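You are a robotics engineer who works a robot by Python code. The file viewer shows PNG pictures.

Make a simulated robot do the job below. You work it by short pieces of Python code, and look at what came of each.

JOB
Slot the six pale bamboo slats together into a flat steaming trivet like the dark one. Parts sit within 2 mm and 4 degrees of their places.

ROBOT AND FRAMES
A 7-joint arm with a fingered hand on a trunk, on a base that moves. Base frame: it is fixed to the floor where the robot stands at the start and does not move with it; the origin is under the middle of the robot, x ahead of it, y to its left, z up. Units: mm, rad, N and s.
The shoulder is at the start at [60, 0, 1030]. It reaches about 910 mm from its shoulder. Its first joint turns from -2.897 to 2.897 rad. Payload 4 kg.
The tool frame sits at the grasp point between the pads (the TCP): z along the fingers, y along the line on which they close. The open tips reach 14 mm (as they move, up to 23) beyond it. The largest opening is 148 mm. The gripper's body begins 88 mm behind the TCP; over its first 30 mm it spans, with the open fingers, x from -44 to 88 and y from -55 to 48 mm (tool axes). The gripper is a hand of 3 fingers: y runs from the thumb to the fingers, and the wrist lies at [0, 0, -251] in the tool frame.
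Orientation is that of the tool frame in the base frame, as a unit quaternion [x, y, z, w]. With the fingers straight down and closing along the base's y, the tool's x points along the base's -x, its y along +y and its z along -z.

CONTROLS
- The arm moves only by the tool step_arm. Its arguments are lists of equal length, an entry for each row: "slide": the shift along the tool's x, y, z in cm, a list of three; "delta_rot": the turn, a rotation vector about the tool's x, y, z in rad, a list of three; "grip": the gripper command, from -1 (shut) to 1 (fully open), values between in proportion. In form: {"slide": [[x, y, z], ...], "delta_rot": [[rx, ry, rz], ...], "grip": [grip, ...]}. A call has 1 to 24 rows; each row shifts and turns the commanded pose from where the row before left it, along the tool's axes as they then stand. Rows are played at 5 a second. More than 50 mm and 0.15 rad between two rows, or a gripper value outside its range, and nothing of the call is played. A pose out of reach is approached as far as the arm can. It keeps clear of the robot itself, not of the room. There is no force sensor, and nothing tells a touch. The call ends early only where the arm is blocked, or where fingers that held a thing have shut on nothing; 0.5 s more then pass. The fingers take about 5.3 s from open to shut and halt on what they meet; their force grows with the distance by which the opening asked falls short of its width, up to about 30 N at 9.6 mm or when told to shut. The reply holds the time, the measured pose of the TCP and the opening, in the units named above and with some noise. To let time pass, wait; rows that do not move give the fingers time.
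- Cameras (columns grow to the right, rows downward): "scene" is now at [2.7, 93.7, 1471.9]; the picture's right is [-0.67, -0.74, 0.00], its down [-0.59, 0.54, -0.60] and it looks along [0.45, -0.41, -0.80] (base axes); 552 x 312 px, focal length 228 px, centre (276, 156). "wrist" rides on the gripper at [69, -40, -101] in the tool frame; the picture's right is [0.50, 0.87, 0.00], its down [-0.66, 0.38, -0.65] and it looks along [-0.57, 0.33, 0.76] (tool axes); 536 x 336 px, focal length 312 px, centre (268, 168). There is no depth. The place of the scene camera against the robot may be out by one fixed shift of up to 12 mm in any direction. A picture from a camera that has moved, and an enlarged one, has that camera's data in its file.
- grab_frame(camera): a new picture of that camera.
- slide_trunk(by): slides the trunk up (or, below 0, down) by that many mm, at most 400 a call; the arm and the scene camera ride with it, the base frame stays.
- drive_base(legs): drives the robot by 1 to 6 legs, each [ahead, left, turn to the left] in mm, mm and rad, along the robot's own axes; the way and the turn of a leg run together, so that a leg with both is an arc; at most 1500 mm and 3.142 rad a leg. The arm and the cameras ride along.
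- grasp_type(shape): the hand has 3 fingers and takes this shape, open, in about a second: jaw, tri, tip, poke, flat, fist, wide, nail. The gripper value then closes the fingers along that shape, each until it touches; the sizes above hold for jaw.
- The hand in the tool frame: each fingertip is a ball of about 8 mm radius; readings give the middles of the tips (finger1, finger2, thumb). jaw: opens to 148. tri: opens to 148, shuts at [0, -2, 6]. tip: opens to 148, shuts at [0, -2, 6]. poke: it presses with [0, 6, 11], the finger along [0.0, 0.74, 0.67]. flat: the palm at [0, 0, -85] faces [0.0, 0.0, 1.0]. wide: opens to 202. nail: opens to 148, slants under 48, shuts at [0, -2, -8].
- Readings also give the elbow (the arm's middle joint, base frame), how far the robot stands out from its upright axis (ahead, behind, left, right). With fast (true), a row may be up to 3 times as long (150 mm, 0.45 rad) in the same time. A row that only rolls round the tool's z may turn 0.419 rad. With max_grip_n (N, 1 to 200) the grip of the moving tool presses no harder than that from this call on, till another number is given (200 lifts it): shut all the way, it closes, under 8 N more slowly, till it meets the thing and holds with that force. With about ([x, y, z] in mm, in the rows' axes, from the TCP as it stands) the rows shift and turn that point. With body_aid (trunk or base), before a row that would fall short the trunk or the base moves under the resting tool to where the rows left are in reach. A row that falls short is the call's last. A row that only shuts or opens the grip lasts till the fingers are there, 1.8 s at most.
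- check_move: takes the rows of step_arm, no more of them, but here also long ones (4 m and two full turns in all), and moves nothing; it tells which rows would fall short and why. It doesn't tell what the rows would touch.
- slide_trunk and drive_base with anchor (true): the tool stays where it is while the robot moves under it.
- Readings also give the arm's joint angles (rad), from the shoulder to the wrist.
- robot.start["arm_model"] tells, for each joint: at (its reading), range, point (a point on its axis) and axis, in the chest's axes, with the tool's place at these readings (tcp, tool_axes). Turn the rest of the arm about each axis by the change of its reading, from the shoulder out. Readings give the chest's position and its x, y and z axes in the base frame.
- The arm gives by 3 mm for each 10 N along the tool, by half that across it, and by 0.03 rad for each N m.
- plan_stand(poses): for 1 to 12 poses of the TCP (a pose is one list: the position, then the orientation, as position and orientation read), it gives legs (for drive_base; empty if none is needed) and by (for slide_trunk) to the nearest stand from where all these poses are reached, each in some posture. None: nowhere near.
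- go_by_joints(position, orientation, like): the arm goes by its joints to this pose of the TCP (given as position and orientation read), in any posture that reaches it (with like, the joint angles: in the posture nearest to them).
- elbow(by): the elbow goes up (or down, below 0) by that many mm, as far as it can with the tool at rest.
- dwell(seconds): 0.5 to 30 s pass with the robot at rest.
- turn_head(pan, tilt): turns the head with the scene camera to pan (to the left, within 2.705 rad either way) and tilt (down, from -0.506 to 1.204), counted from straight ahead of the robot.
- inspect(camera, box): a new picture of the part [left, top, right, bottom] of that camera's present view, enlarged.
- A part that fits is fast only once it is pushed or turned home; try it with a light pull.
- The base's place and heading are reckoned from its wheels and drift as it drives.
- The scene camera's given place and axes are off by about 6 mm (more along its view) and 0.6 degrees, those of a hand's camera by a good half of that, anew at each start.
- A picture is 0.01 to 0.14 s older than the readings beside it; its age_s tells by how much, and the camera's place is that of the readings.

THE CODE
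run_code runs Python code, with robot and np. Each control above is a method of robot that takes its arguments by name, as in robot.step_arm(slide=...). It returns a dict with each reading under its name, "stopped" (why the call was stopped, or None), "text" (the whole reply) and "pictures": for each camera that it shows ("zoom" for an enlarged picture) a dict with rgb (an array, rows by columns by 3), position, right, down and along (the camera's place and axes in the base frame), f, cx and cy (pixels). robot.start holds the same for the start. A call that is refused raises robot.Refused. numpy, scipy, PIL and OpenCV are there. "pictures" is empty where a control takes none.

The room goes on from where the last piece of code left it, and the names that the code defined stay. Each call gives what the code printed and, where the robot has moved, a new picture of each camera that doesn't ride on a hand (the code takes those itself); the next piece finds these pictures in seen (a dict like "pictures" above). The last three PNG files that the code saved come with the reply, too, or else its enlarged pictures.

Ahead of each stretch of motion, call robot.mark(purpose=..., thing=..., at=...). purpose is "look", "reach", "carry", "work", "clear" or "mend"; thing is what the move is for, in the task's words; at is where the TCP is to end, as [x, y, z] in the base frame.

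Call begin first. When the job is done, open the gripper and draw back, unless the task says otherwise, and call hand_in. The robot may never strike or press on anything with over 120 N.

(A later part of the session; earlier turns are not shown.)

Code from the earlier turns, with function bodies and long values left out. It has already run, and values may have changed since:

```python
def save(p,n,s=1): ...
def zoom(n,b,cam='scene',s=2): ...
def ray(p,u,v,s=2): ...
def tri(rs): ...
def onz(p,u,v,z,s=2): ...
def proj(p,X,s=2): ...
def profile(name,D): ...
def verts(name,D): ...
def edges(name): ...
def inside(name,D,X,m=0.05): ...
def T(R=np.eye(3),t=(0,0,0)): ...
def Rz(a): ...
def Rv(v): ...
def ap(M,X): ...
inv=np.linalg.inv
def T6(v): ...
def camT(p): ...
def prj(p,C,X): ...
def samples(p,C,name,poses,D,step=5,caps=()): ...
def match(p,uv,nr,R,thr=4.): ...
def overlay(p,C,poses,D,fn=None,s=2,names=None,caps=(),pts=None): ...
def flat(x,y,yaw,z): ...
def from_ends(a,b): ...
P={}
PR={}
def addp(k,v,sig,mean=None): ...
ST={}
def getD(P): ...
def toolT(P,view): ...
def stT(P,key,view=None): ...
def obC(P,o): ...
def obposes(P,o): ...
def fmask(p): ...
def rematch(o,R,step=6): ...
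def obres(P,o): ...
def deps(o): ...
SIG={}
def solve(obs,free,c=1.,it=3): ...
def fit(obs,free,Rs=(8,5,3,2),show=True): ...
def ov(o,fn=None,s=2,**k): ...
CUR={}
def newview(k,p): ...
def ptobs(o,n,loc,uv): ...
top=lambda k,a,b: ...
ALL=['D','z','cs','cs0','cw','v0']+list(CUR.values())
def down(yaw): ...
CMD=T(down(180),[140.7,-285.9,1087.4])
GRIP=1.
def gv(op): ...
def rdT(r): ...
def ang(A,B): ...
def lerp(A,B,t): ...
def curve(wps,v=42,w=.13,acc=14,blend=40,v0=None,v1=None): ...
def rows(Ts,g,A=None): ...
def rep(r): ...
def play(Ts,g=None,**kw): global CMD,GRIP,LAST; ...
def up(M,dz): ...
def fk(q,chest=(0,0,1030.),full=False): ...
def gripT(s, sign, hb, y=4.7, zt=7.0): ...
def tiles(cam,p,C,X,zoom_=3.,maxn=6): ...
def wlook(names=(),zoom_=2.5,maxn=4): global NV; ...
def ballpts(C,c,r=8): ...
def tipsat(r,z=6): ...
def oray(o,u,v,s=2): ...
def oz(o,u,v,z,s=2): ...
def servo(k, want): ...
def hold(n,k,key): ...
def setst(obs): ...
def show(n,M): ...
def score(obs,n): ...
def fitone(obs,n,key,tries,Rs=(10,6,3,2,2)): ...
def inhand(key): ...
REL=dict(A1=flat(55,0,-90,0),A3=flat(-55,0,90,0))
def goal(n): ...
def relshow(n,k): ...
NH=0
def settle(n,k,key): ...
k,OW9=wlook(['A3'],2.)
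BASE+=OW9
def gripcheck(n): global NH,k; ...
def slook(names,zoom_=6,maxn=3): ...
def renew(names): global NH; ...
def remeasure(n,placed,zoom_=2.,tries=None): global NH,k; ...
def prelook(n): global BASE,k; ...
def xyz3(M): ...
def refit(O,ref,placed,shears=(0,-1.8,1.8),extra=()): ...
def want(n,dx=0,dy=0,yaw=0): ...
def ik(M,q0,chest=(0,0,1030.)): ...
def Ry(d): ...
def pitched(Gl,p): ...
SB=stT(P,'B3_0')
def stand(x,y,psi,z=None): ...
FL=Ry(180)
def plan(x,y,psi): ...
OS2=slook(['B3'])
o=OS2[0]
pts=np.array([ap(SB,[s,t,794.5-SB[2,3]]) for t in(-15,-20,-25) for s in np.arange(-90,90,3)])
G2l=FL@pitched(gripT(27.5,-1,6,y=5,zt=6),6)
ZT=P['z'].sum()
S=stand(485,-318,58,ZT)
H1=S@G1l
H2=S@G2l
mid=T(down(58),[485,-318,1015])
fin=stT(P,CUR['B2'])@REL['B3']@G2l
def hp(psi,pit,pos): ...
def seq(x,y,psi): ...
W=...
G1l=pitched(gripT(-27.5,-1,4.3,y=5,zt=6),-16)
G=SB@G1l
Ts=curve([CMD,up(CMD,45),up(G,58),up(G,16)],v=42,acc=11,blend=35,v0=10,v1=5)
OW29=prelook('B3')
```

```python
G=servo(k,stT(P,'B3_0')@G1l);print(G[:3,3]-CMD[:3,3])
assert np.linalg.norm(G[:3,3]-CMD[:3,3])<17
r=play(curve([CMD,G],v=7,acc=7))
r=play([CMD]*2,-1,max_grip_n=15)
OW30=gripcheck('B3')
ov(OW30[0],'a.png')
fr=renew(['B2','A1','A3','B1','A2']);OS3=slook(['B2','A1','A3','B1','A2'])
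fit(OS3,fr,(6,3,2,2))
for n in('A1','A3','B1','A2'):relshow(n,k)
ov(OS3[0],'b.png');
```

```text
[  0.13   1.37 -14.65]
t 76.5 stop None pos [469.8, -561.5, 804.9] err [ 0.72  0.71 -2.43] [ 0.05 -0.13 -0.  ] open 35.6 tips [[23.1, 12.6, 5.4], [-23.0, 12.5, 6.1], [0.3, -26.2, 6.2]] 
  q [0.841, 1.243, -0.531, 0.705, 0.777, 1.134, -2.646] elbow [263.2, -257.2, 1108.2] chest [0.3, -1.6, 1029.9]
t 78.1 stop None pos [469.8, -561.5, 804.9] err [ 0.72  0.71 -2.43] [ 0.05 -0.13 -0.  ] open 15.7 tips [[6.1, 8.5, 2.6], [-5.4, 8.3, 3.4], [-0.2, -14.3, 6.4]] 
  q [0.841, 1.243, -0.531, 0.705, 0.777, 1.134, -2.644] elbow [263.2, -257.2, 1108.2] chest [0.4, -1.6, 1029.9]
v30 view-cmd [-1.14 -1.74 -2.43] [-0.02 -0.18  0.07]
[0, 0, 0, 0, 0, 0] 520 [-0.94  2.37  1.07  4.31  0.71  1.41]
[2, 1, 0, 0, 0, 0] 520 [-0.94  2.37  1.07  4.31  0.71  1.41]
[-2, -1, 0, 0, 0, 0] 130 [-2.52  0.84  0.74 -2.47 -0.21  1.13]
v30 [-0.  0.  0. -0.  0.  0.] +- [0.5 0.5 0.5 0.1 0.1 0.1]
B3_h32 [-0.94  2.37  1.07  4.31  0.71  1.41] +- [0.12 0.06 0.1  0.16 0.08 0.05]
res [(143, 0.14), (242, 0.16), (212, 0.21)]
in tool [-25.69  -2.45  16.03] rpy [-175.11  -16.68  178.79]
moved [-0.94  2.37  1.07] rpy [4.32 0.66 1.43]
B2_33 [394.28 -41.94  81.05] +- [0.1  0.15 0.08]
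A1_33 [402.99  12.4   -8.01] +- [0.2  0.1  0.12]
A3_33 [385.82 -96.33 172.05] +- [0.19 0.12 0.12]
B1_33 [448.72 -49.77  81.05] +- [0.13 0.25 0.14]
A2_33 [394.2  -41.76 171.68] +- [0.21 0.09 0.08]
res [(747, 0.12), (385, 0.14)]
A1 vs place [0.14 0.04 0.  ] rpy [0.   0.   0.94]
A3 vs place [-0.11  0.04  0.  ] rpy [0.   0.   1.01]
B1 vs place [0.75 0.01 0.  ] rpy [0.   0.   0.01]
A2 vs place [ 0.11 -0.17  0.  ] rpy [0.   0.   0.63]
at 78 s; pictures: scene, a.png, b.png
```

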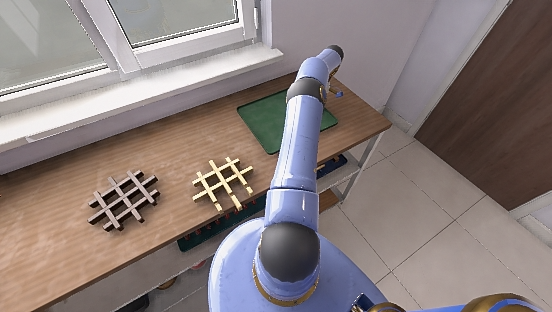

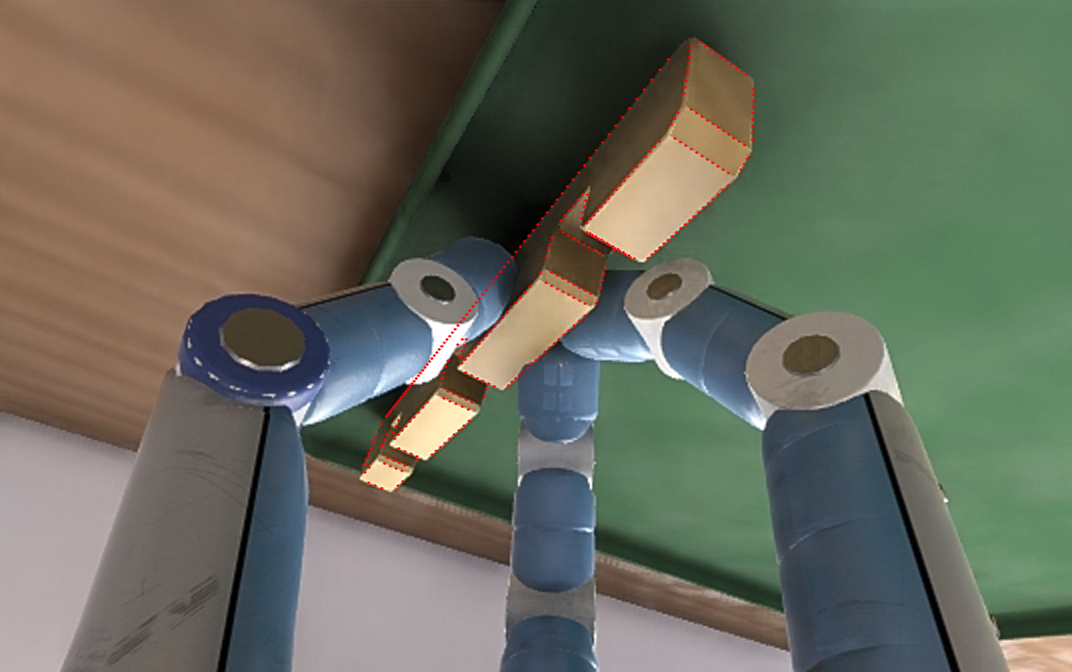

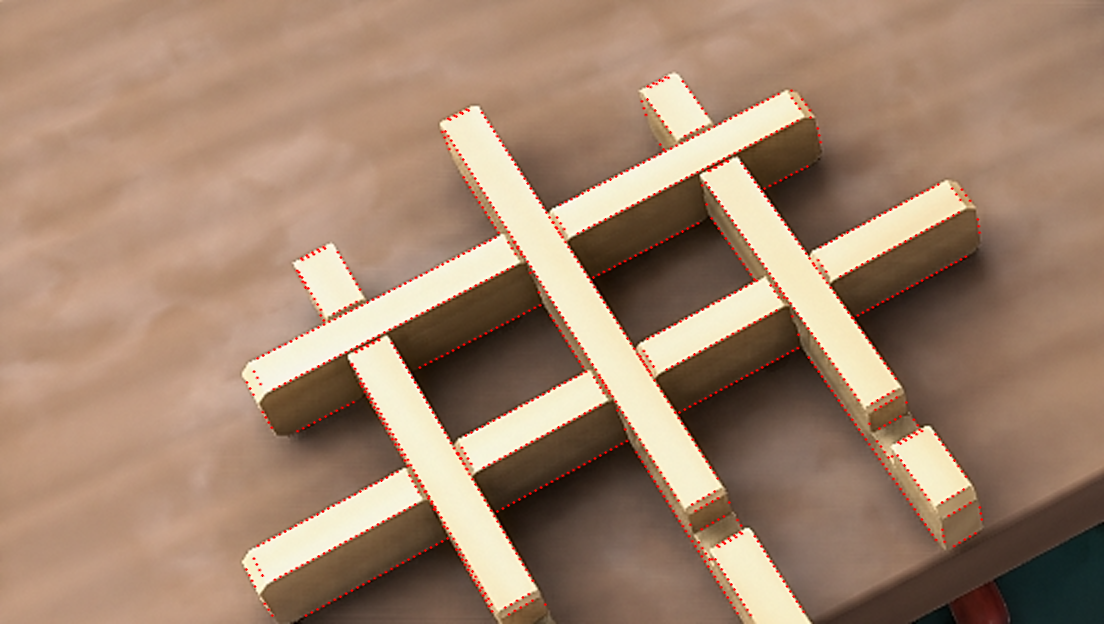

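```python
ZT=P['z'].sum();QX,QY,PSI=470,-318,55
S=stand(QX,QY,PSI,ZT);H1=S@inv(inhand(CUR['B3']))
Ts=curve([CMD,up(CMD,55),hp(PSI+38,5,[QX,QY-75,940]),up(H1,40),up(H1,12)],v=36,w=.11,acc=9,blend=45,v0=6,v1=4)
Vh=ap(inhand(CUR['B3']),verts('B3',getD(P)))
print(len(Ts),[int(ap(M,Vh)[:,2].min()) for M in Ts],[int(np.linalg.norm(ap(M,[0,0,-251])-[60,0,1030])) for M in Ts])
c=robot.check_move(**rows(Ts[1::2]+Ts[-1:],GRIP))['text'];print(c)
assert c.startswith('every') and min(ap(M,Vh)[:,2].min() for M in Ts[2:])>792
robot.mark(purpose='carry',thing='last short bamboo slat, stood on end to turn it over',at=H1[:3,3].round().tolist())
r=play(Ts)
def heldlook(n,tries=([0]*6,)):
    global k,NH
    NH+=1;k,O=wlook([n],2.5);hold(n,k,'%s_h%d'%(n,NH+10))
    for o in O:o['st']={n:CUR[n]}
    fitone(O,n,CUR[n],tries);fit(O,[CUR[n]],(3,2,2));show('in tool',inhand(CUR[n]))
    M=stT(P,CUR[n],k);print('centre',M[:3,3],'axis tilt deg',np.degrees(-M[:2,0]),'foot',ap(M,[87.5,0,0]),'ZT',ZT);return O
OW31=heldlook('B3',[[0]*6,[1.5,0,0,0,0,0],[0,-1,0,0,0,-1]])
ov(OW31[0],'a.png');
```

```text
30 [791, 806, 829, 843, 846, 849, 852, 855, 858, 861, 864, 867, 870, 873, 875, 871, 863, 855, 848, 841, 835, 830, 826, 823, 822, 822, 821, 812, 799, 795] [645, 646, 646, 641, 635, 629, 624, 621, 617, 615, 613, 611, 609, 607, 607, 611, 617, 622, 626, 629, 630, 630, 629, 626, 622, 617, 611, 607, 608, 608]
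every row is in reach
fingertips at the last pose, as now bent (base frame): [[477.0, -327.0, 917.0], [475.0, -330.0, 905.0], [459.0, -314.0, 910.0]]
t 83.4 stop None pos [468.8, -345.5, 939.1] err [-0.18 -0.21 -1.13] [ 0.1  -0.06 -0.09] open 15.6 tips [[6.1, 8.5, 2.6], [-5.4, 8.3, 3.4], [-0.2, -14.3, 6.4]] 
  q [0.862, 1.065, -0.375, 0.904, 1.026, 1.904, -0.833] elbow [252.2, -244.6, 1162.7] chest [0.5, -1.4, 1029.7]
t 84.8 stop None pos [468.5, -326.7, 911.6] err [-0.07 -0.29 -0.72] [ 0.1  -0.24 -0.03] open 15.6 tips [[6.1, 8.5, 2.6], [-5.4, 8.3, 3.4], [-0.2, -14.3, 6.4]] 
  q [1.049, 1.138, -0.056, 1.04, 1.044, 1.847, -0.761] elbow [218.1, -279.1, 1140.6] chest [1.3, -0.2, 1028.2]
v31 view-cmd [ 0.32 -1.38 -1.88] [ 0.14 -0.3   0.1 ]
[0, 0, 0, 0, 0, 0] 449 [ 0.06  0.08 -0.11  0.49  0.19  0.13]
[1.5, 0, 0, 0, 0, 0] 449 [ 0.06  0.08 -0.11  0.49  0.19  0.13]
[0, -1, 0, 0, 0, -1] 449 [ 0.06  0.08 -0.11  0.49  0.19  0.13]
B3_h34 [ 0.06  0.08 -0.11  0.49  0.19  0.13] +- [0.17 0.05 0.12 0.14 0.08 0.04]
res [(113, 0.11), (241, 0.19), (173, 0.16)]
in tool [-25.72  -2.35  16.14] rpy [-174.58  -16.86  178.64]
centre [ 470.59 -319.27  881.25] axis tilt deg [-0.52 -0.22] foot [ 471.38 -318.93  793.76] ZT 783.6685112521777
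at 85 s; pictures: scene, a.png
```

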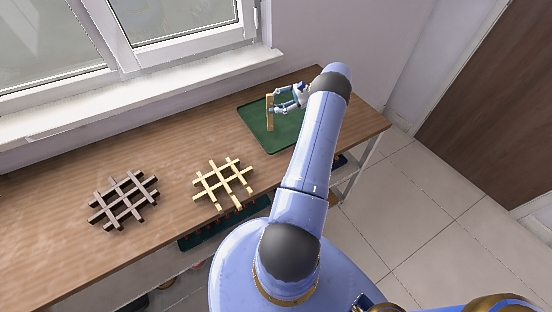

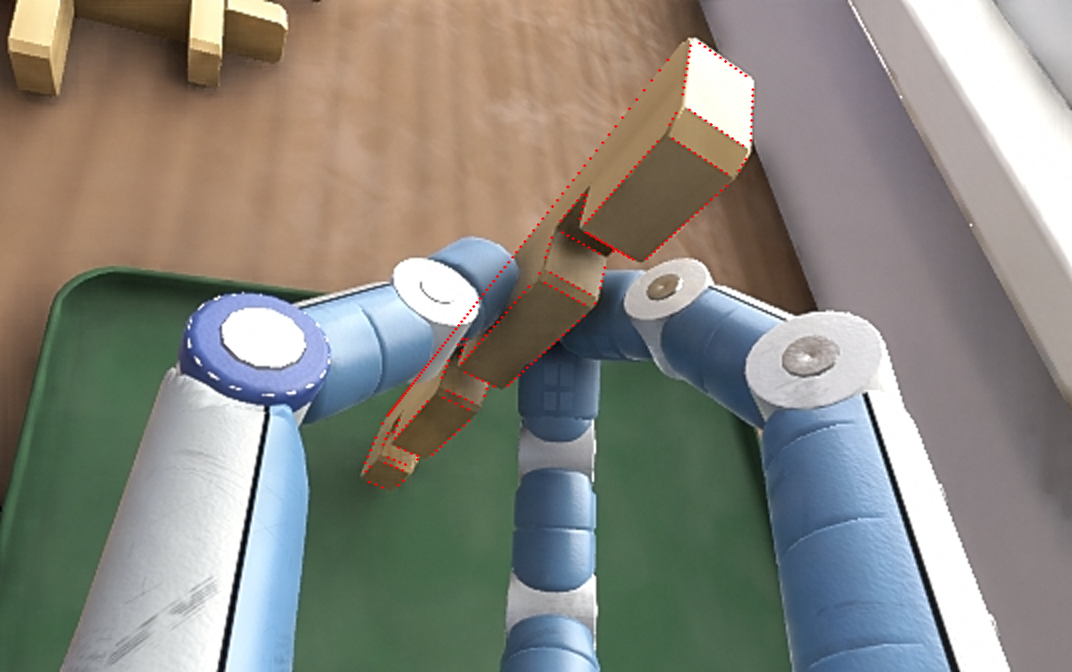

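```python
OS4=slook(['B3'],5)+slook(['B2','A1','A3','B1','A2'])
addp('sv4',np.zeros(6),[.7,.7,.7,.05,.05,.05])
for o in OS4:o['sv']='sv4'
addp('sv3',np.zeros(6),[.7,.7,.7,.05,.05,.05])
for o in OS3:o['sv']='sv3';o['skip']=['B3']
z=robot.inspect(camera='wrist',box=[0,0,170,106])['pictures']['zoom']
OW31.append(dict(cam='wrist',p=z,view=k,st=dict(CUR)))
fr=[CUR[n] for n in CUR]
fit(OS4,['sv4'],(6,3),show=False)
fit(BASE+OS3+OS4+OW31,ALL+fr+[k,'sv3','sv4'],(6,3,2),show=False)
for a in['cw','cs','cs0','z','D',k,'sv4']:print(a,P[a],SIG[a])
M=stT(P,CUR['B3'],k);print('centre',M[:3,3],'axis tilt deg',np.degrees(-M[:2,0]),'foot',ap(M,[87.5,0,0]),'ZT',P['z'].sum())
ov(OS4[0],'a.png');ov(OW31[-1],'b.png');zoom('hand',[255,60,355,135]);
```

```text
cw [-0.53 -3.94 -1.82  0.19 -0.24 -0.16] [0.23 0.43 0.51 0.06 0.06 0.07]
cs [ 0.96  3.54 -0.54 -0.17  0.56  0.36] [3.35 3.35 4.58 0.07 0.08 0.07]
cs0 [-6.34  2.85 -4.48] [3.69 3.64 4.21]
z [778.72   4.88] [0.63 0.38]
D [220.15 175.16  55.    11.91  23.75  12.35   1.48   2.98  12.06] [0.2  0.14 0.04 0.02 0.06 0.05 0.04 0.05 0.07]
v31 [ 0.19 -0.09 -0.24  0.04  0.    0.  ] [0.44 0.44 0.43 0.08 0.08 0.08]
sv4 [-0.18  0.06  0.08 -0.01 -0.02  0.  ] [0.55 0.54 0.56 0.04 0.04 0.04]
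centre [ 470.43 -319.33  881.51] axis tilt deg [-0.48 -0.24] foot [ 471.17 -318.97  794.02] ZT 783.5928962295161
hand 949.7 155.4 399.4
at 85 s; pictures: a.png, b.png, hand.png
```

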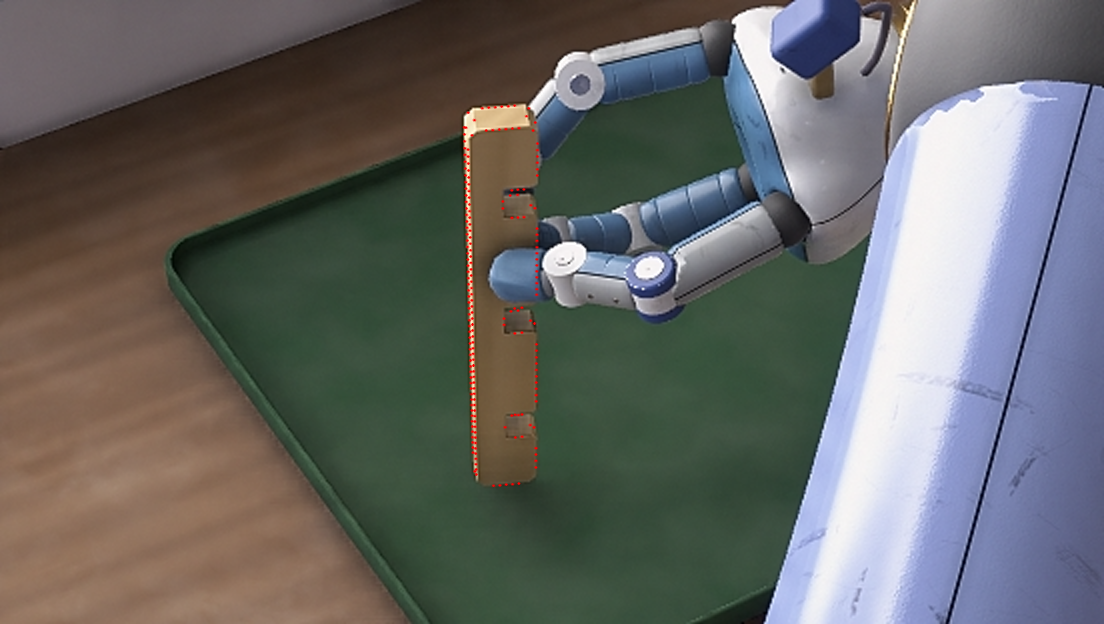

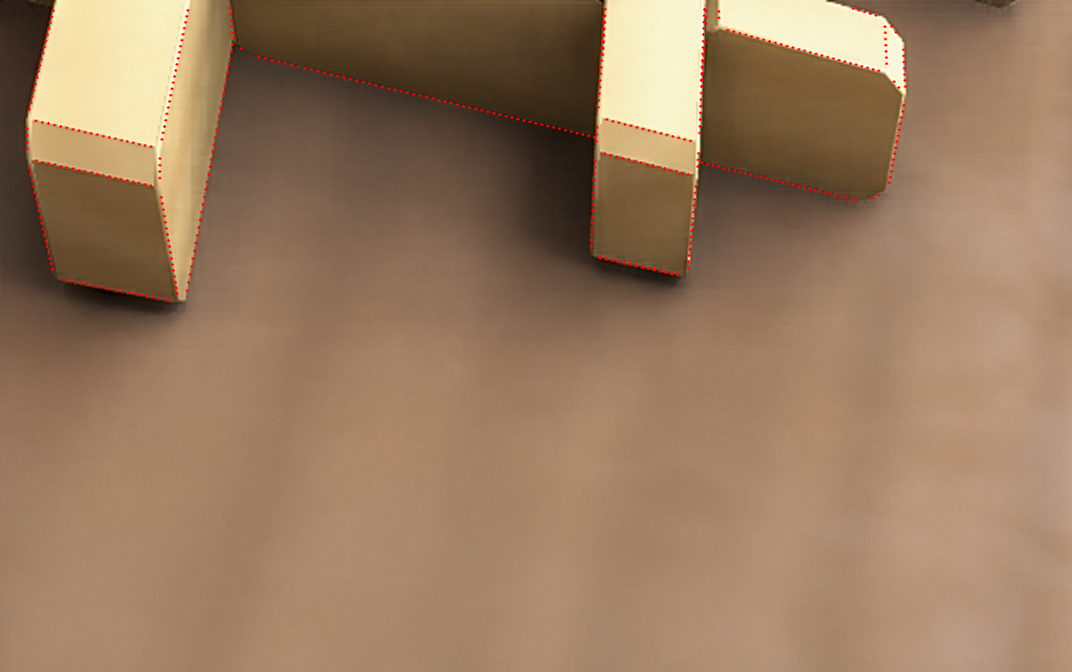

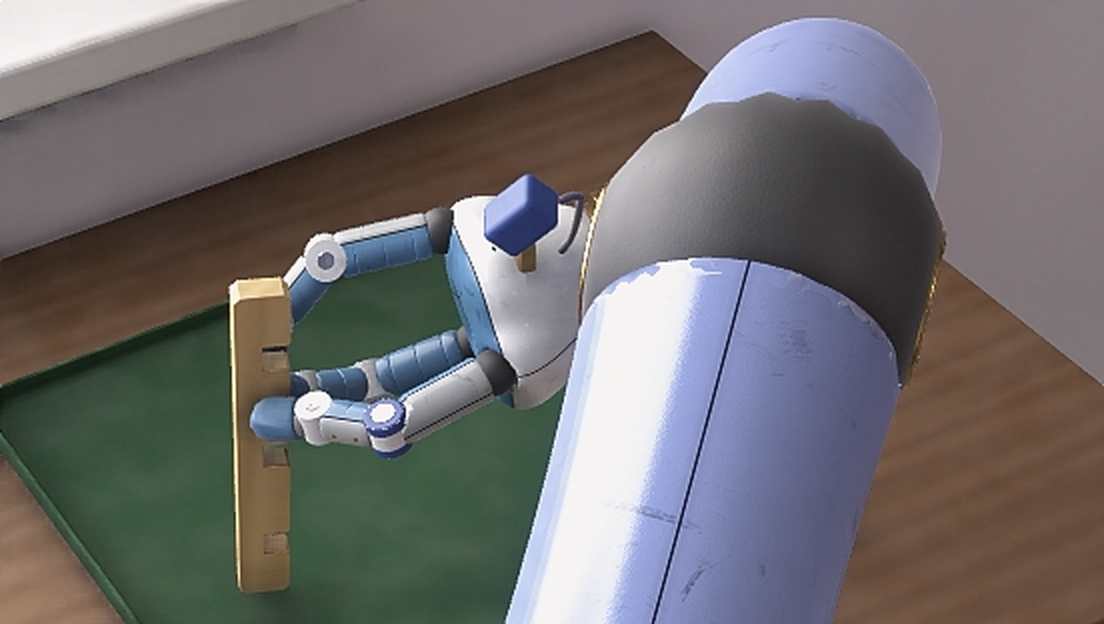

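```python
ZT=P['z'].sum()
S=stand(470.6,-319.2,PSI-.4,ZT);H1=servo(k,S@inv(inhand(CUR['B3'])));print(H1[:3,3]-CMD[:3,3],np.degrees(ang(H1,CMD)))
r=play([up(H1,h) for h in(8,5,2.5,1,-.3,-1.5)])
OW32=heldlook('B3')
def scenefoot():
    global NH
    NH+=1;O=slook(['B3'],5)+slook(['B2','A1','A3','B1','A2']);sv='sv%d'%(NH+10);addp(sv,np.zeros(6),[.7,.7,.7,.05,.05,.05])
    for o in O:o['sv']=sv
    return O,sv
OS5,sv=scenefoot()
fit(OS5+OW32,[k,sv,CUR['B3']],(5,3,2))
M=stT(P,CUR['B3'],k);print('centre',M[:3,3],'axis tilt deg',np.degrees(-M[:2,0]),'foot',ap(M,[87.5,0,0]),'ZT',P['z'].sum())
ov(OS5[0],'a.png');
```

```text
[  0.41   0.26 -10.37] 0.5416584653225294
t 86.3 stop None pos [468.8, -327.0, 900.8] err [-0.18 -0.84  0.35] [ 0.05 -0.49  0.24] open 15.6 tips [[6.1, 8.5, 2.6], [-5.4, 8.3, 3.4], [-0.2, -14.3, 6.4]] 
  q [1.047, 1.157, -0.058, 1.035, 1.038, 1.836, -0.77] elbow [219.1, -279.8, 1133.8] chest [1.0, 0.0, 1028.3]
v32 view-cmd [ 1.04 -1.59 -0.69] [ 0.01 -0.49  0.13]
[0, 0, 0, 0, 0, 0] 458 [-0.29 -0.03  0.04 -0.17 -0.14 -0.05]
B3_h35 [-0.29 -0.03  0.04 -0.17 -0.14 -0.05] +- [0.17 0.05 0.12 0.14 0.08 0.04]
res [(120, 0.1), (241, 0.16), (171, 0.14)]
in tool [-25.43  -2.4   16.06] rpy [-174.78  -16.72  178.73]
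centre [ 471.54 -319.38  870.82] axis tilt deg [-0.07  0.22] foot [ 471.64 -319.73  783.32] ZT 783.5928962295161
v32 [-0.14 -0.11 -0.11 -0.   -0.01 -0.  ] +- [0.4  0.42 0.28 0.1  0.09 0.1 ]
sv36 [-0.3   0.04  0.04 -0.   -0.02 -0.01] +- [0.46 0.48 0.45 0.03 0.03 0.03]
B3_h35 [-0.3  -0.03  0.04 -0.16 -0.14 -0.05] +- [0.16 0.05 0.12 0.14 0.08 0.04]
res [(100, 0.4), (748, 0.12), (383, 0.14), (120, 0.1), (241, 0.16), (171, 0.14)]
centre [ 471.36 -319.46  870.72] axis tilt deg [-0.07  0.23] foot [ 471.46 -319.81  783.22] ZT 783.5928962295161
at 86 s; pictures: scene, a.png
```

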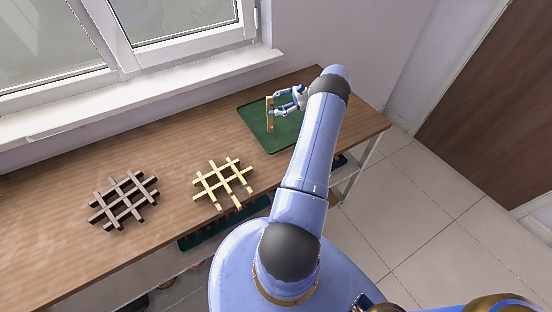

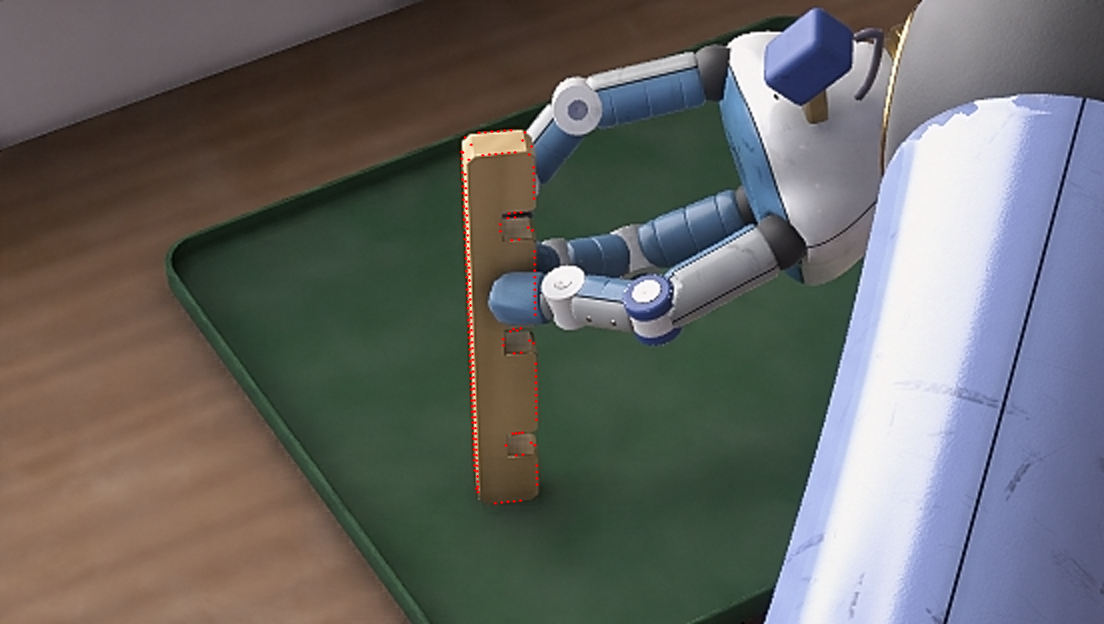

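```python
robot.mark(purpose='clear',thing='last short bamboo slat, standing on end',at=(CMD@T(t=(0,0,-32)))[:3,3].round().tolist())
r=play([CMD@T(t=(0,.5,0)),CMD@T(t=(0,1.,0))],gv(20))
OW33=heldlook('B3',[[0]*6,[0,-1.5,0,-3,0,1]])
ov(OW33[1],'a.png');
```

```text
t 87.4 stop None pos [468.8, -327.3, 899.3] err [-1.04 -0.64 -1.13] [-0.03 -0.36  0.23] open 19.7 tips [[8.2, 9.0, 1.0], [-7.4, 8.7, 2.0], [-0.3, -16.7, 6.6]] 
  q [1.047, 1.161, -0.058, 1.028, 1.038, 1.834, -0.768] elbow [219.4, -280.9, 1129.2] chest [1.3, -0.2, 1028.2]
v33 view-cmd [-0.63 -1.5  -2.27] [-0.02 -0.34  0.08]
[0, 0, 0, 0, 0, 0] 488 [-1.54 -0.68 -0.11 -0.17  0.04 -0.03]
[0, -1.5, 0, -3, 0, 1] 489 [-1.54 -0.68 -0.11 -0.17  0.04 -0.03]
B3_h37 [-1.54 -0.68 -0.11 -0.17  0.04 -0.03] +- [0.16 0.05 0.12 0.14 0.08 0.04]
res [(136, 0.14), (259, 0.18), (182, 0.19)]
in tool [-23.93  -3.1   15.77] rpy [-174.95  -16.76  178.76]
centre [ 470.16 -319.33  870.73] axis tilt deg [0.08 0.21] foot [ 470.04 -319.66  783.23] ZT 783.5928962295161
at 87 s; pictures: scene, a.png
```

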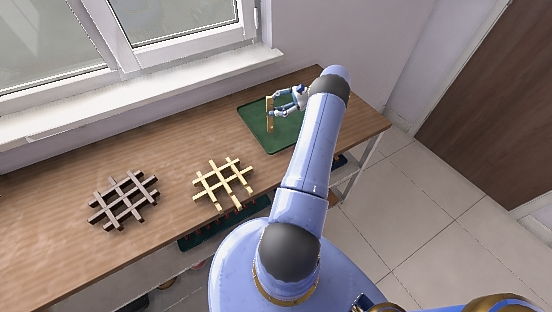

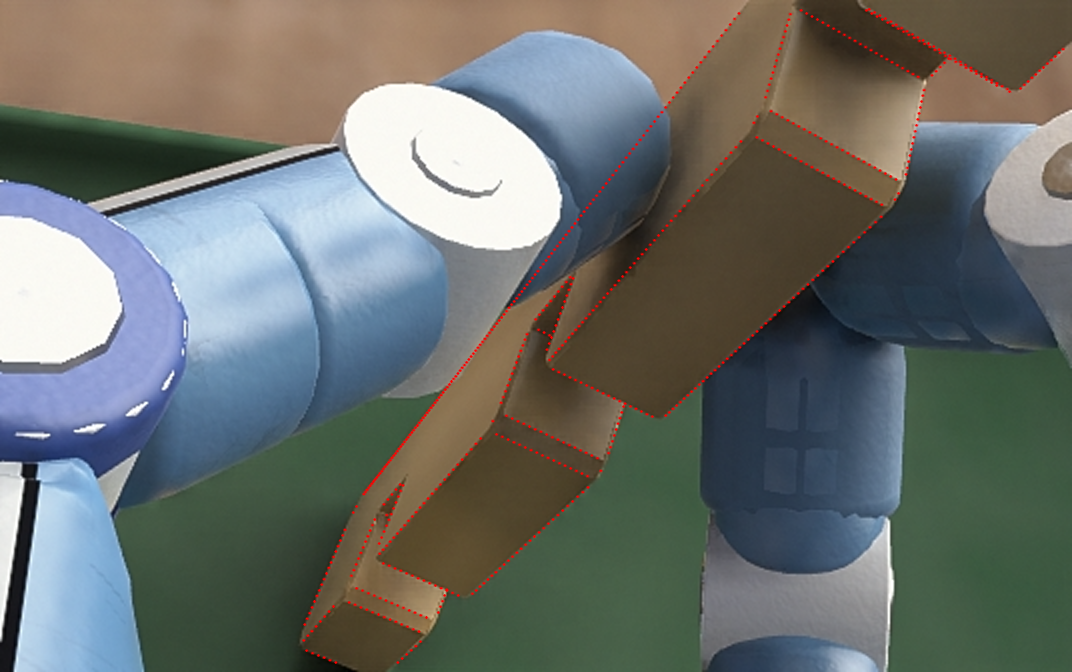

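```python
r=play([CMD@T(t=(0,.8,0))]*2,gv(40))
OW34=heldlook('B3',[[0]*6,[0,-1,0,0,0,0]])
ov(OW34[0],'a.png');
```

```text
t 88.4 stop None pos [468.9, -327.3, 899.5] err [-1.63 -0.23 -0.91] [-0.03 -0.36  0.23] open 40.3 tips [[23.4, 15.1, 5.7], [-24.7, 14.3, 5.3], [-0.5, -28.7, 6.0]] 
  q [1.047, 1.161, -0.058, 1.028, 1.038, 1.834, -0.768] elbow [219.4, -280.9, 1129.2] chest [1.2, -0.1, 1028.2]
v34 view-cmd [-1.27 -1.06 -2.05] [-0.05 -0.36  0.06]
[0, 0, 0, 0, 0, 0] 544 [ 0.01 -0.    0.19 -1.03  0.18 -0.16]
[0, -1, 0, 0, 0, 0] 544 [ 0.01 -0.    0.19 -1.03  0.18 -0.16]
B3_h38 [ 0.01 -0.    0.19 -1.03  0.18 -0.16] +- [0.17 0.05 0.12 0.13 0.08 0.04]
res [(161, 0.13), (307, 0.17), (152, 0.18)]
in tool [-23.98  -3.12  15.6 ] rpy [-176.02  -16.95  178.91]
centre [ 470.11 -319.46  870.93] axis tilt deg [0.09 0.  ] foot [ 469.97 -319.47  783.43] ZT 783.5928962295161
at 88 s; pictures: scene, a.png
```

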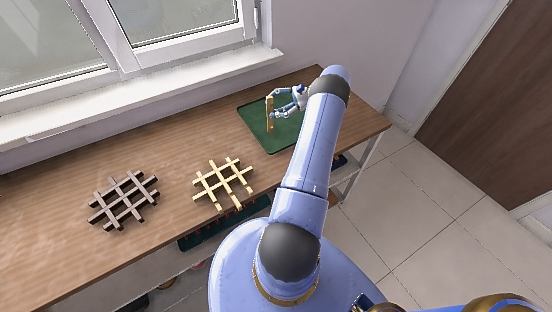

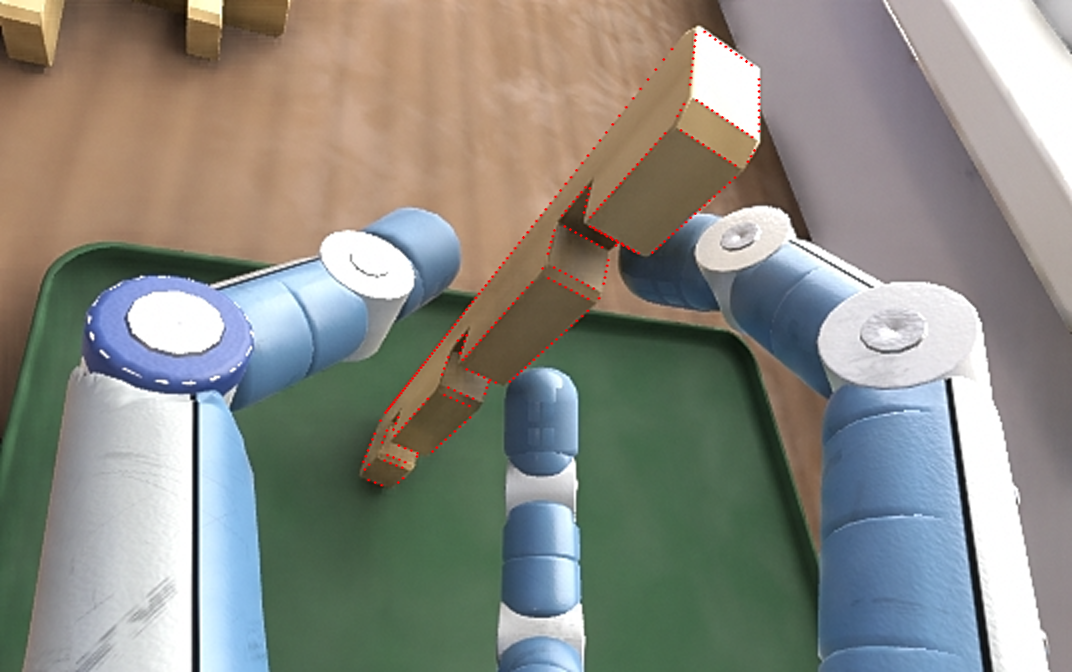

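```python
M=stT(P,CUR['B3'],k);psi=np.degrees(np.arctan2(-M[1,2],-M[0,2]));print(psi)
S=stand(470.5,-319.4,psi,ZT);ST['B3_s']=('free',S);addp('B3_s',np.zeros(6),[.5,2,2,1,.1,.1]);CUR['B3']='B3_s'
G2l=FL@pitched(gripT(27.5,-1,6,y=4.7,zt=6),6)
H1=CMD.copy();H2=S@G2l
HS=[]
for a in(30,150,270):
    d=np.array([np.cos(np.radians(a)),np.sin(np.radians(a)),0]);ch=[(28,6,8),(39,-15,11),(57,-42,14),(38,-88,14)]
    for c0,c1 in zip(ch,ch[1:]):
        for t in np.linspace(0,1,5):rr,zz,rad=np.array(c0)*(1-t)+np.array(c1)*t;HS.append([*(d*rr+[0,0,zz]),rad])
HS=np.array(HS+[[0,0,-125,50],[75,-43,-109,20],[0,0,-190,40],[0,0,-251,50]])
def clear(M):
    X=ap(M,HS[:,:3]);Y=ap(inv(S),X)
    return (np.linalg.norm(np.maximum(abs(Y)-[87.5,6,12],0),axis=1)-HS[:,3]).min(),(X[:,2]-HS[:,3]).min()
W=[H1,H1@T(t=(0,0,-45)),up(H1@T(t=(0,0,-45)),90)@Ry(-30),hp(psi,-5,[470,-319,1012]),up(H2@T(t=(0,0,-55)),80)@Ry(30),H2@T(t=(0,0,-50)),H2@T(t=(0,0,-22))]
Ts=curve(W,v=30,w=.12,acc=8,blend=22,v0=5,v1=5)
print(len(Ts),[tuple(int(x) for x in clear(M)) for M in Ts])
c=robot.check_move(**rows(Ts[1::2]+Ts[-1:],GRIP))['text'];print(c)
assert c.startswith('every') and min(clear(M)[0] for M in Ts[2:-1])>8
robot.mark(purpose='reach',thing='last short bamboo slat, from its plain side',at=H2[:3,3].round().tolist())
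n1=int(np.argmax([M[2,3] for M in Ts]))+7
r=play(Ts[:min(n1,24)]);REST=Ts[min(n1,24):]
```

```text
55.875515184344756
29 [(4, 852), (5, 856), (13, 864), (17, 891), (19, 918), (29, 942), (40, 963), (46, 975), (43, 978), (42, 982), (41, 985), (41, 989), (40, 993), (39, 996), (37, 993), (35, 987), (35, 981), (35, 975), (36, 969), (39, 964), (43, 959), (45, 951), (39, 932), (33, 904), (32, 871), (34, 840), (25, 820), (14, 818), (10, 818)]
every row is in reach
fingertips at the last pose, as now bent (base frame): [[503.0, -304.0, 878.0], [500.0, -309.0, 925.0], [467.0, -283.0, 901.0]]
t 92.9 stop None pos [500.2, -281.9, 992.4] err [ 0.1  -0.46 -0.13] [ 0.26 -0.17 -0.02] open 40.8 tips [[23.4, 15.1, 5.7], [-24.7, 14.3, 5.3], [-0.5, -28.7, 6.0]] 
  q [-0.052, 0.724, -0.55, 1.288, -0.339, 1.365, 0.29] elbow [308.3, -6.9, 1261.2] chest [1.2, -0.3, 1028.6]
at 93 s; pictures: scene
```

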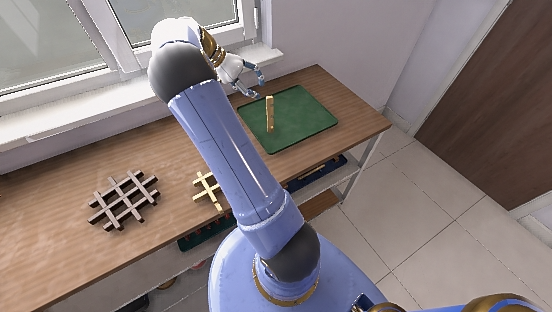

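```python
Ts=curve([CMD,REST[0],H2@T(t=(0,0,-50)),H2@T(t=(0,0,-20))],v=28,w=.11,acc=8,blend=22,v0=10,v1=5)
print([tuple(int(x) for x in clear(M)) for M in Ts])
assert min(clear(M)[0] for M in Ts)>6
r=play(Ts)
k,OW35=wlook(['B3'],2.5)
for o in OW35:o['st']={'B3':'B3_s'}
fit(OW35,[k,'B3_s'],(12,8,4,2,2))
show('in tool',inv(toolT(P,k))@stT(P,'B3_s'));show('want',inv(G2l))
ov(OW35[0],'a.png');
```

```text
[(40, 962), (41, 958), (37, 947), (30, 932), (27, 912), (27, 887), (30, 861), (32, 835), (22, 819), (12, 818), (9, 818)]
t 95.4 stop None pos [490.3, -295.5, 901.3] err [-1.96  0.16 -0.01] [ 0.06 -0.21 -0.14] open 40.8 tips [[23.4, 15.1, 5.7], [-24.7, 14.3, 5.3], [-0.5, -28.7, 6.0]] 
  q [-0.213, 1.288, -0.698, 1.192, -0.63, 1.497, 0.618] elbow [391.2, 47.1, 1097.4] chest [1.3, 0.0, 1028.5]
v35 view-cmd [-1.31 -1.71 -0.7 ] [ 0.14 -0.13 -0.11]
v35 [ 0.47 -0.01 -0.12  0.    0.02 -0.01] +- [0.37 0.49 0.48 0.1  0.1  0.08]
B3_s [-0.46  0.2   2.8  -0.24 -0.    0.01] +- [0.37 0.5  0.61 0.19 0.1  0.08]
res [(80, 0.08), (234, 0.12), (133, 0.08)]
in tool [24.9  -4.3  35.59] rpy [-0.36 -6.21 -0.01]
want [26.72 -4.7  14.84] rpy [ 0. -6. -0.]
at 95 s; pictures: scene, a.png
```

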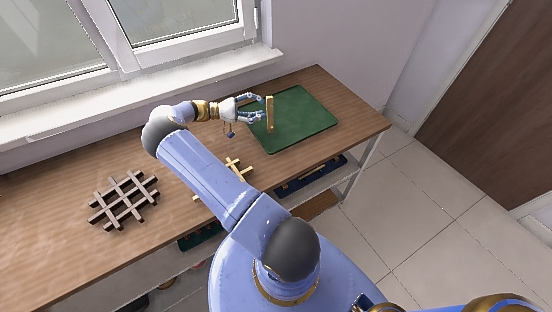

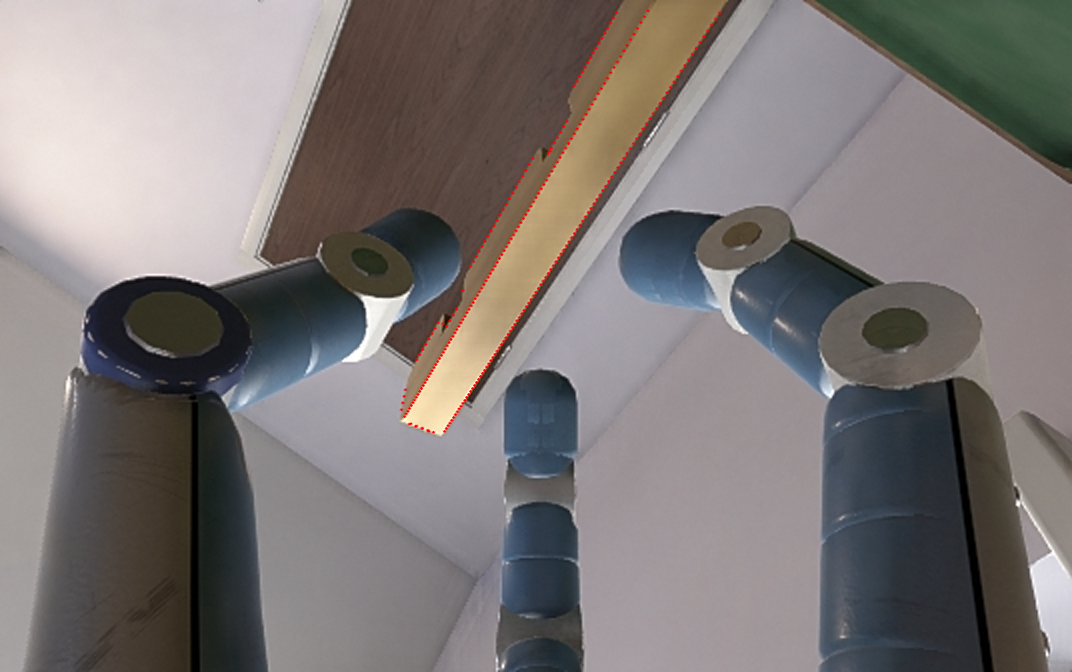

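```python
PR['B3_s']=(np.zeros(6),np.array([3,3,3,1,.15,.15]))
z=robot.inspect(camera='wrist',box=[170,140,300,225])['pictures']['zoom'];OW35.append(dict(OW35[0],p=z))
P['B3_s'][:]=0;P[k][:]=0
fitone(OW35,'B3','B3_s',[[a,0,b,0,0,0] for a in(-2,0,2) for b in(0,3)],Rs=(8,4,2,2))
show('in tool',inv(toolT(P,k))@stT(P,'B3_s'));pw=P['B3_s'].copy()
ov(OW35[-1],'a.png');ov(OW35[1],'b.png')
OS6,sv=scenefoot();P['B3_s'][:]=0;PR['B3_s']=(np.zeros(6),np.array([.3,3,3,1,.1,.1]))
fit(OS6,[sv,'B3_s'],(6,3,2));ov(OS6[0],'c.png');P['B3_s']=pw
```

```text
[-2, 0, 0, 0, 0, 0] 620 [-1.1   0.27  3.15 -0.3   0.    0.03]
[-2, 0, 3, 0, 0, 0] 621 [-1.06  0.27  3.14 -0.29 -0.    0.02]
[0, 0, 0, 0, 0, 0] 621 [-1.06  0.27  3.14 -0.29 -0.    0.02]
[0, 0, 3, 0, 0, 0] 621 [-1.06  0.27  3.14 -0.29 -0.    0.02]
[2, 0, 0, 0, 0, 0] 621 [-1.06  0.27  3.14 -0.29 -0.    0.02]
[2, 0, 3, 0, 0, 0] 621 [-1.06  0.27  3.14 -0.29 -0.    0.02]
in tool [24.75 -4.25 35.73] rpy [-0.4  -6.19 -0.  ]
sv39 [-0.27  0.05  0.04 -0.   -0.02 -0.  ] +- [0.5  0.5  0.63 0.04 0.04 0.04]
B3_s [-0.01  0.59  0.17 -0.31  0.01 -0.  ] +- [0.3  0.65 0.32 0.91 0.09 0.1 ]
res [(106, 0.24), (152, 0.12), (17, 0.18)]
at 95 s; pictures: a.png, b.png, c.png
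```

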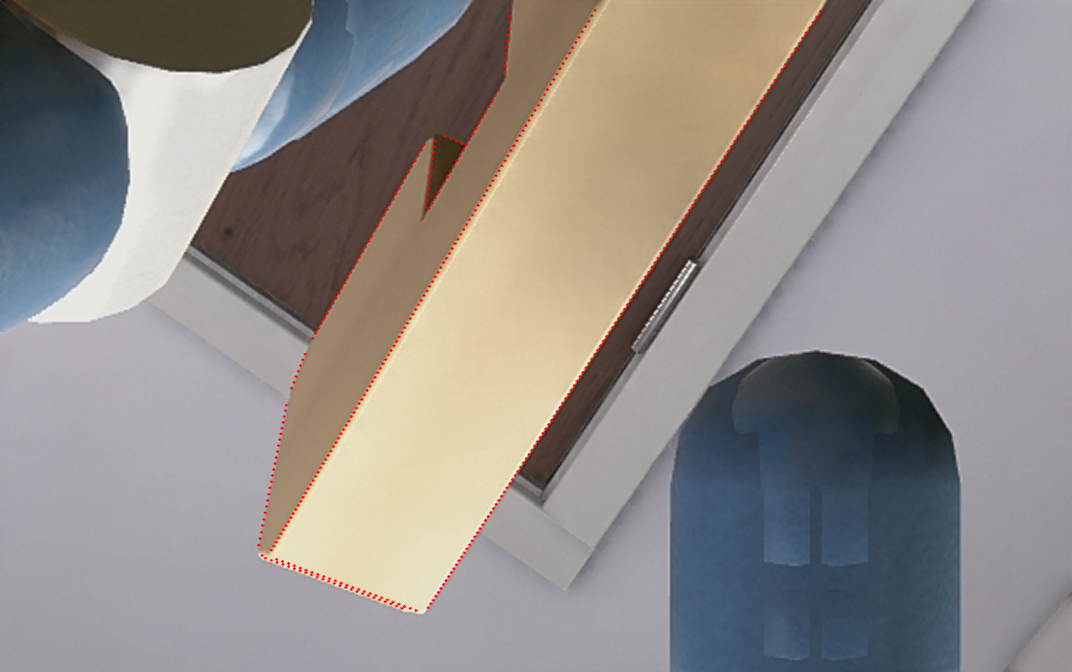

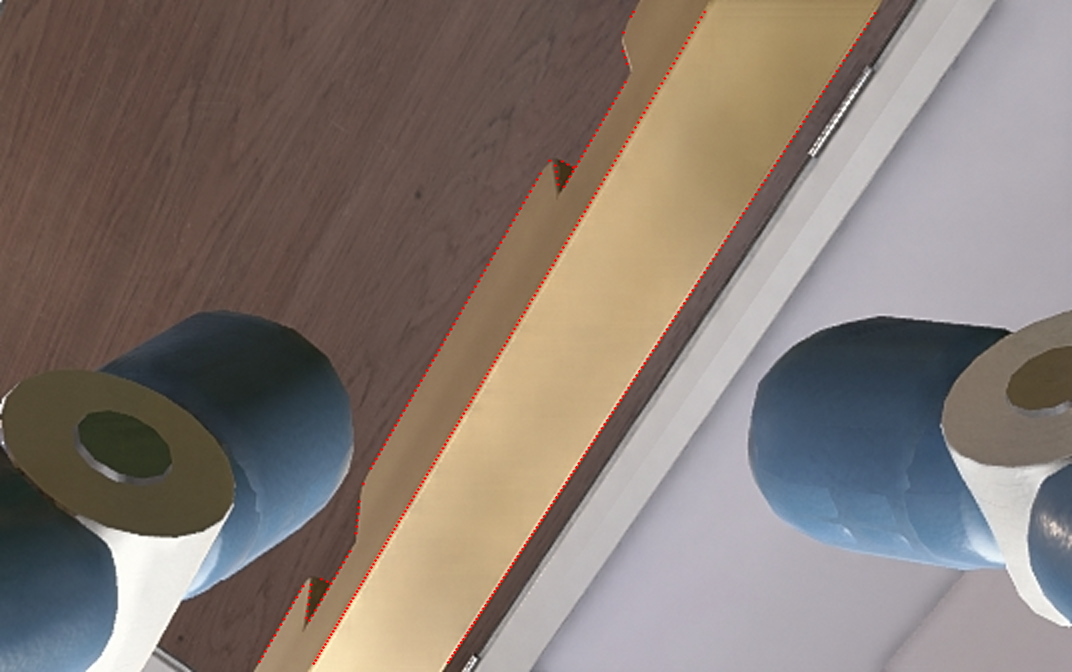

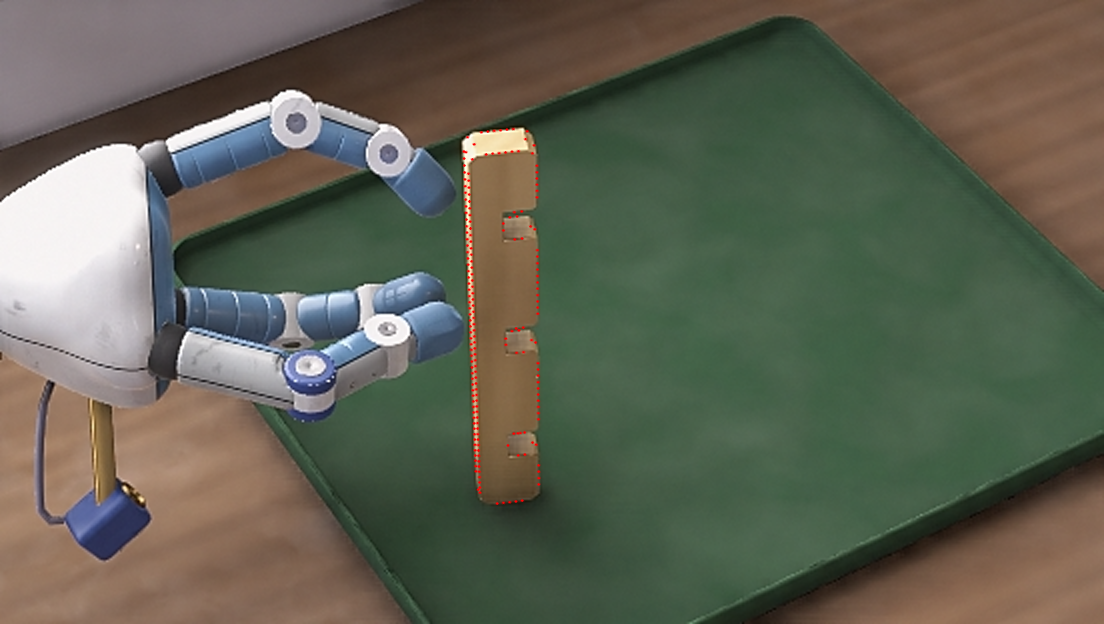

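```python
G2l=FL@pitched(gripT(27.,-1,5.6,y=4.8,zt=6),6)
G=servo(k,stT(P,'B3_s')@G2l);print((inv(CMD)@G)[:3,3])
assert np.linalg.norm((inv(CMD)@G)[:3,3]-[0,0,21])<3.5
r=play(curve([CMD,G],v=8,acc=4,v0=5,v1=2.5))
r=play([CMD]*2,-1,max_grip_n=15)
OW36=gripcheck('B3')
ov(OW36[0],'a.png');
```

```text
[-1.4   0.42 21.23]
t 96.5 stop None pos [480.1, -314.1, 900.4] err [-0.59 -0.6  -0.08] [ 0.16 -0.27  0.  ] open 40.8 tips [[23.4, 15.1, 5.7], [-24.7, 14.3, 5.3], [-0.5, -28.7, 6.0]] 
  q [-0.201, 1.276, -0.71, 1.248, -0.648, 1.438, 0.632] elbow [385.7, 42.9, 1102.4] chest [1.3, 0.0, 1028.5]
t 98.9 stop None pos [480.3, -313.9, 900.3] err [-0.39 -0.4  -0.18] [ 0.12 -0.19 -0.03] open 11.6 tips [[4.9, 4.0, 5.4], [-6.0, 5.3, 4.8], [0.2, -17.3, 6.3]] 
  q [-0.201, 1.276, -0.71, 1.248, -0.648, 1.438, 0.632] elbow [385.7, 42.9, 1102.4] chest [1.3, 0.0, 1028.5]
v36 view-cmd [-1.57 -1.13  0.4 ] [ 0.25 -0.28 -0.1 ]
[0, 0, 0, 0, 0, 0] 154 [-3.37 -1.17 -1.1  -8.3  -0.7   0.07]
[2, 1, 0, 0, 0, 0] 162 [-1.19 -1.02 -0.45 -8.2  -0.36  0.  ]
[-2, -1, 0, 0, 0, 0] 224 [-1.04 -2.6  -1.2  -2.33 -0.   -0.09]
v36 [-0. -0. -0.  0.  0. -0.] +- [0.5 0.5 0.5 0.1 0.1 0.1]
B3_h40 [-1.04 -2.6  -1.2  -2.33 -0.   -0.09] +- [0.63 0.65 2.57 0.36 1.83 0.45]
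res [(67, 0.1), (114, 0.2), (55, 0.09)]
in tool [26.37 -6.89 13.62] rpy [-2.31 -6.18 -0.16]
moved [-1.04 -2.6  -1.2 ] rpy [-2.33 -0.   -0.09]
at 99 s; pictures: scene, a.png
```

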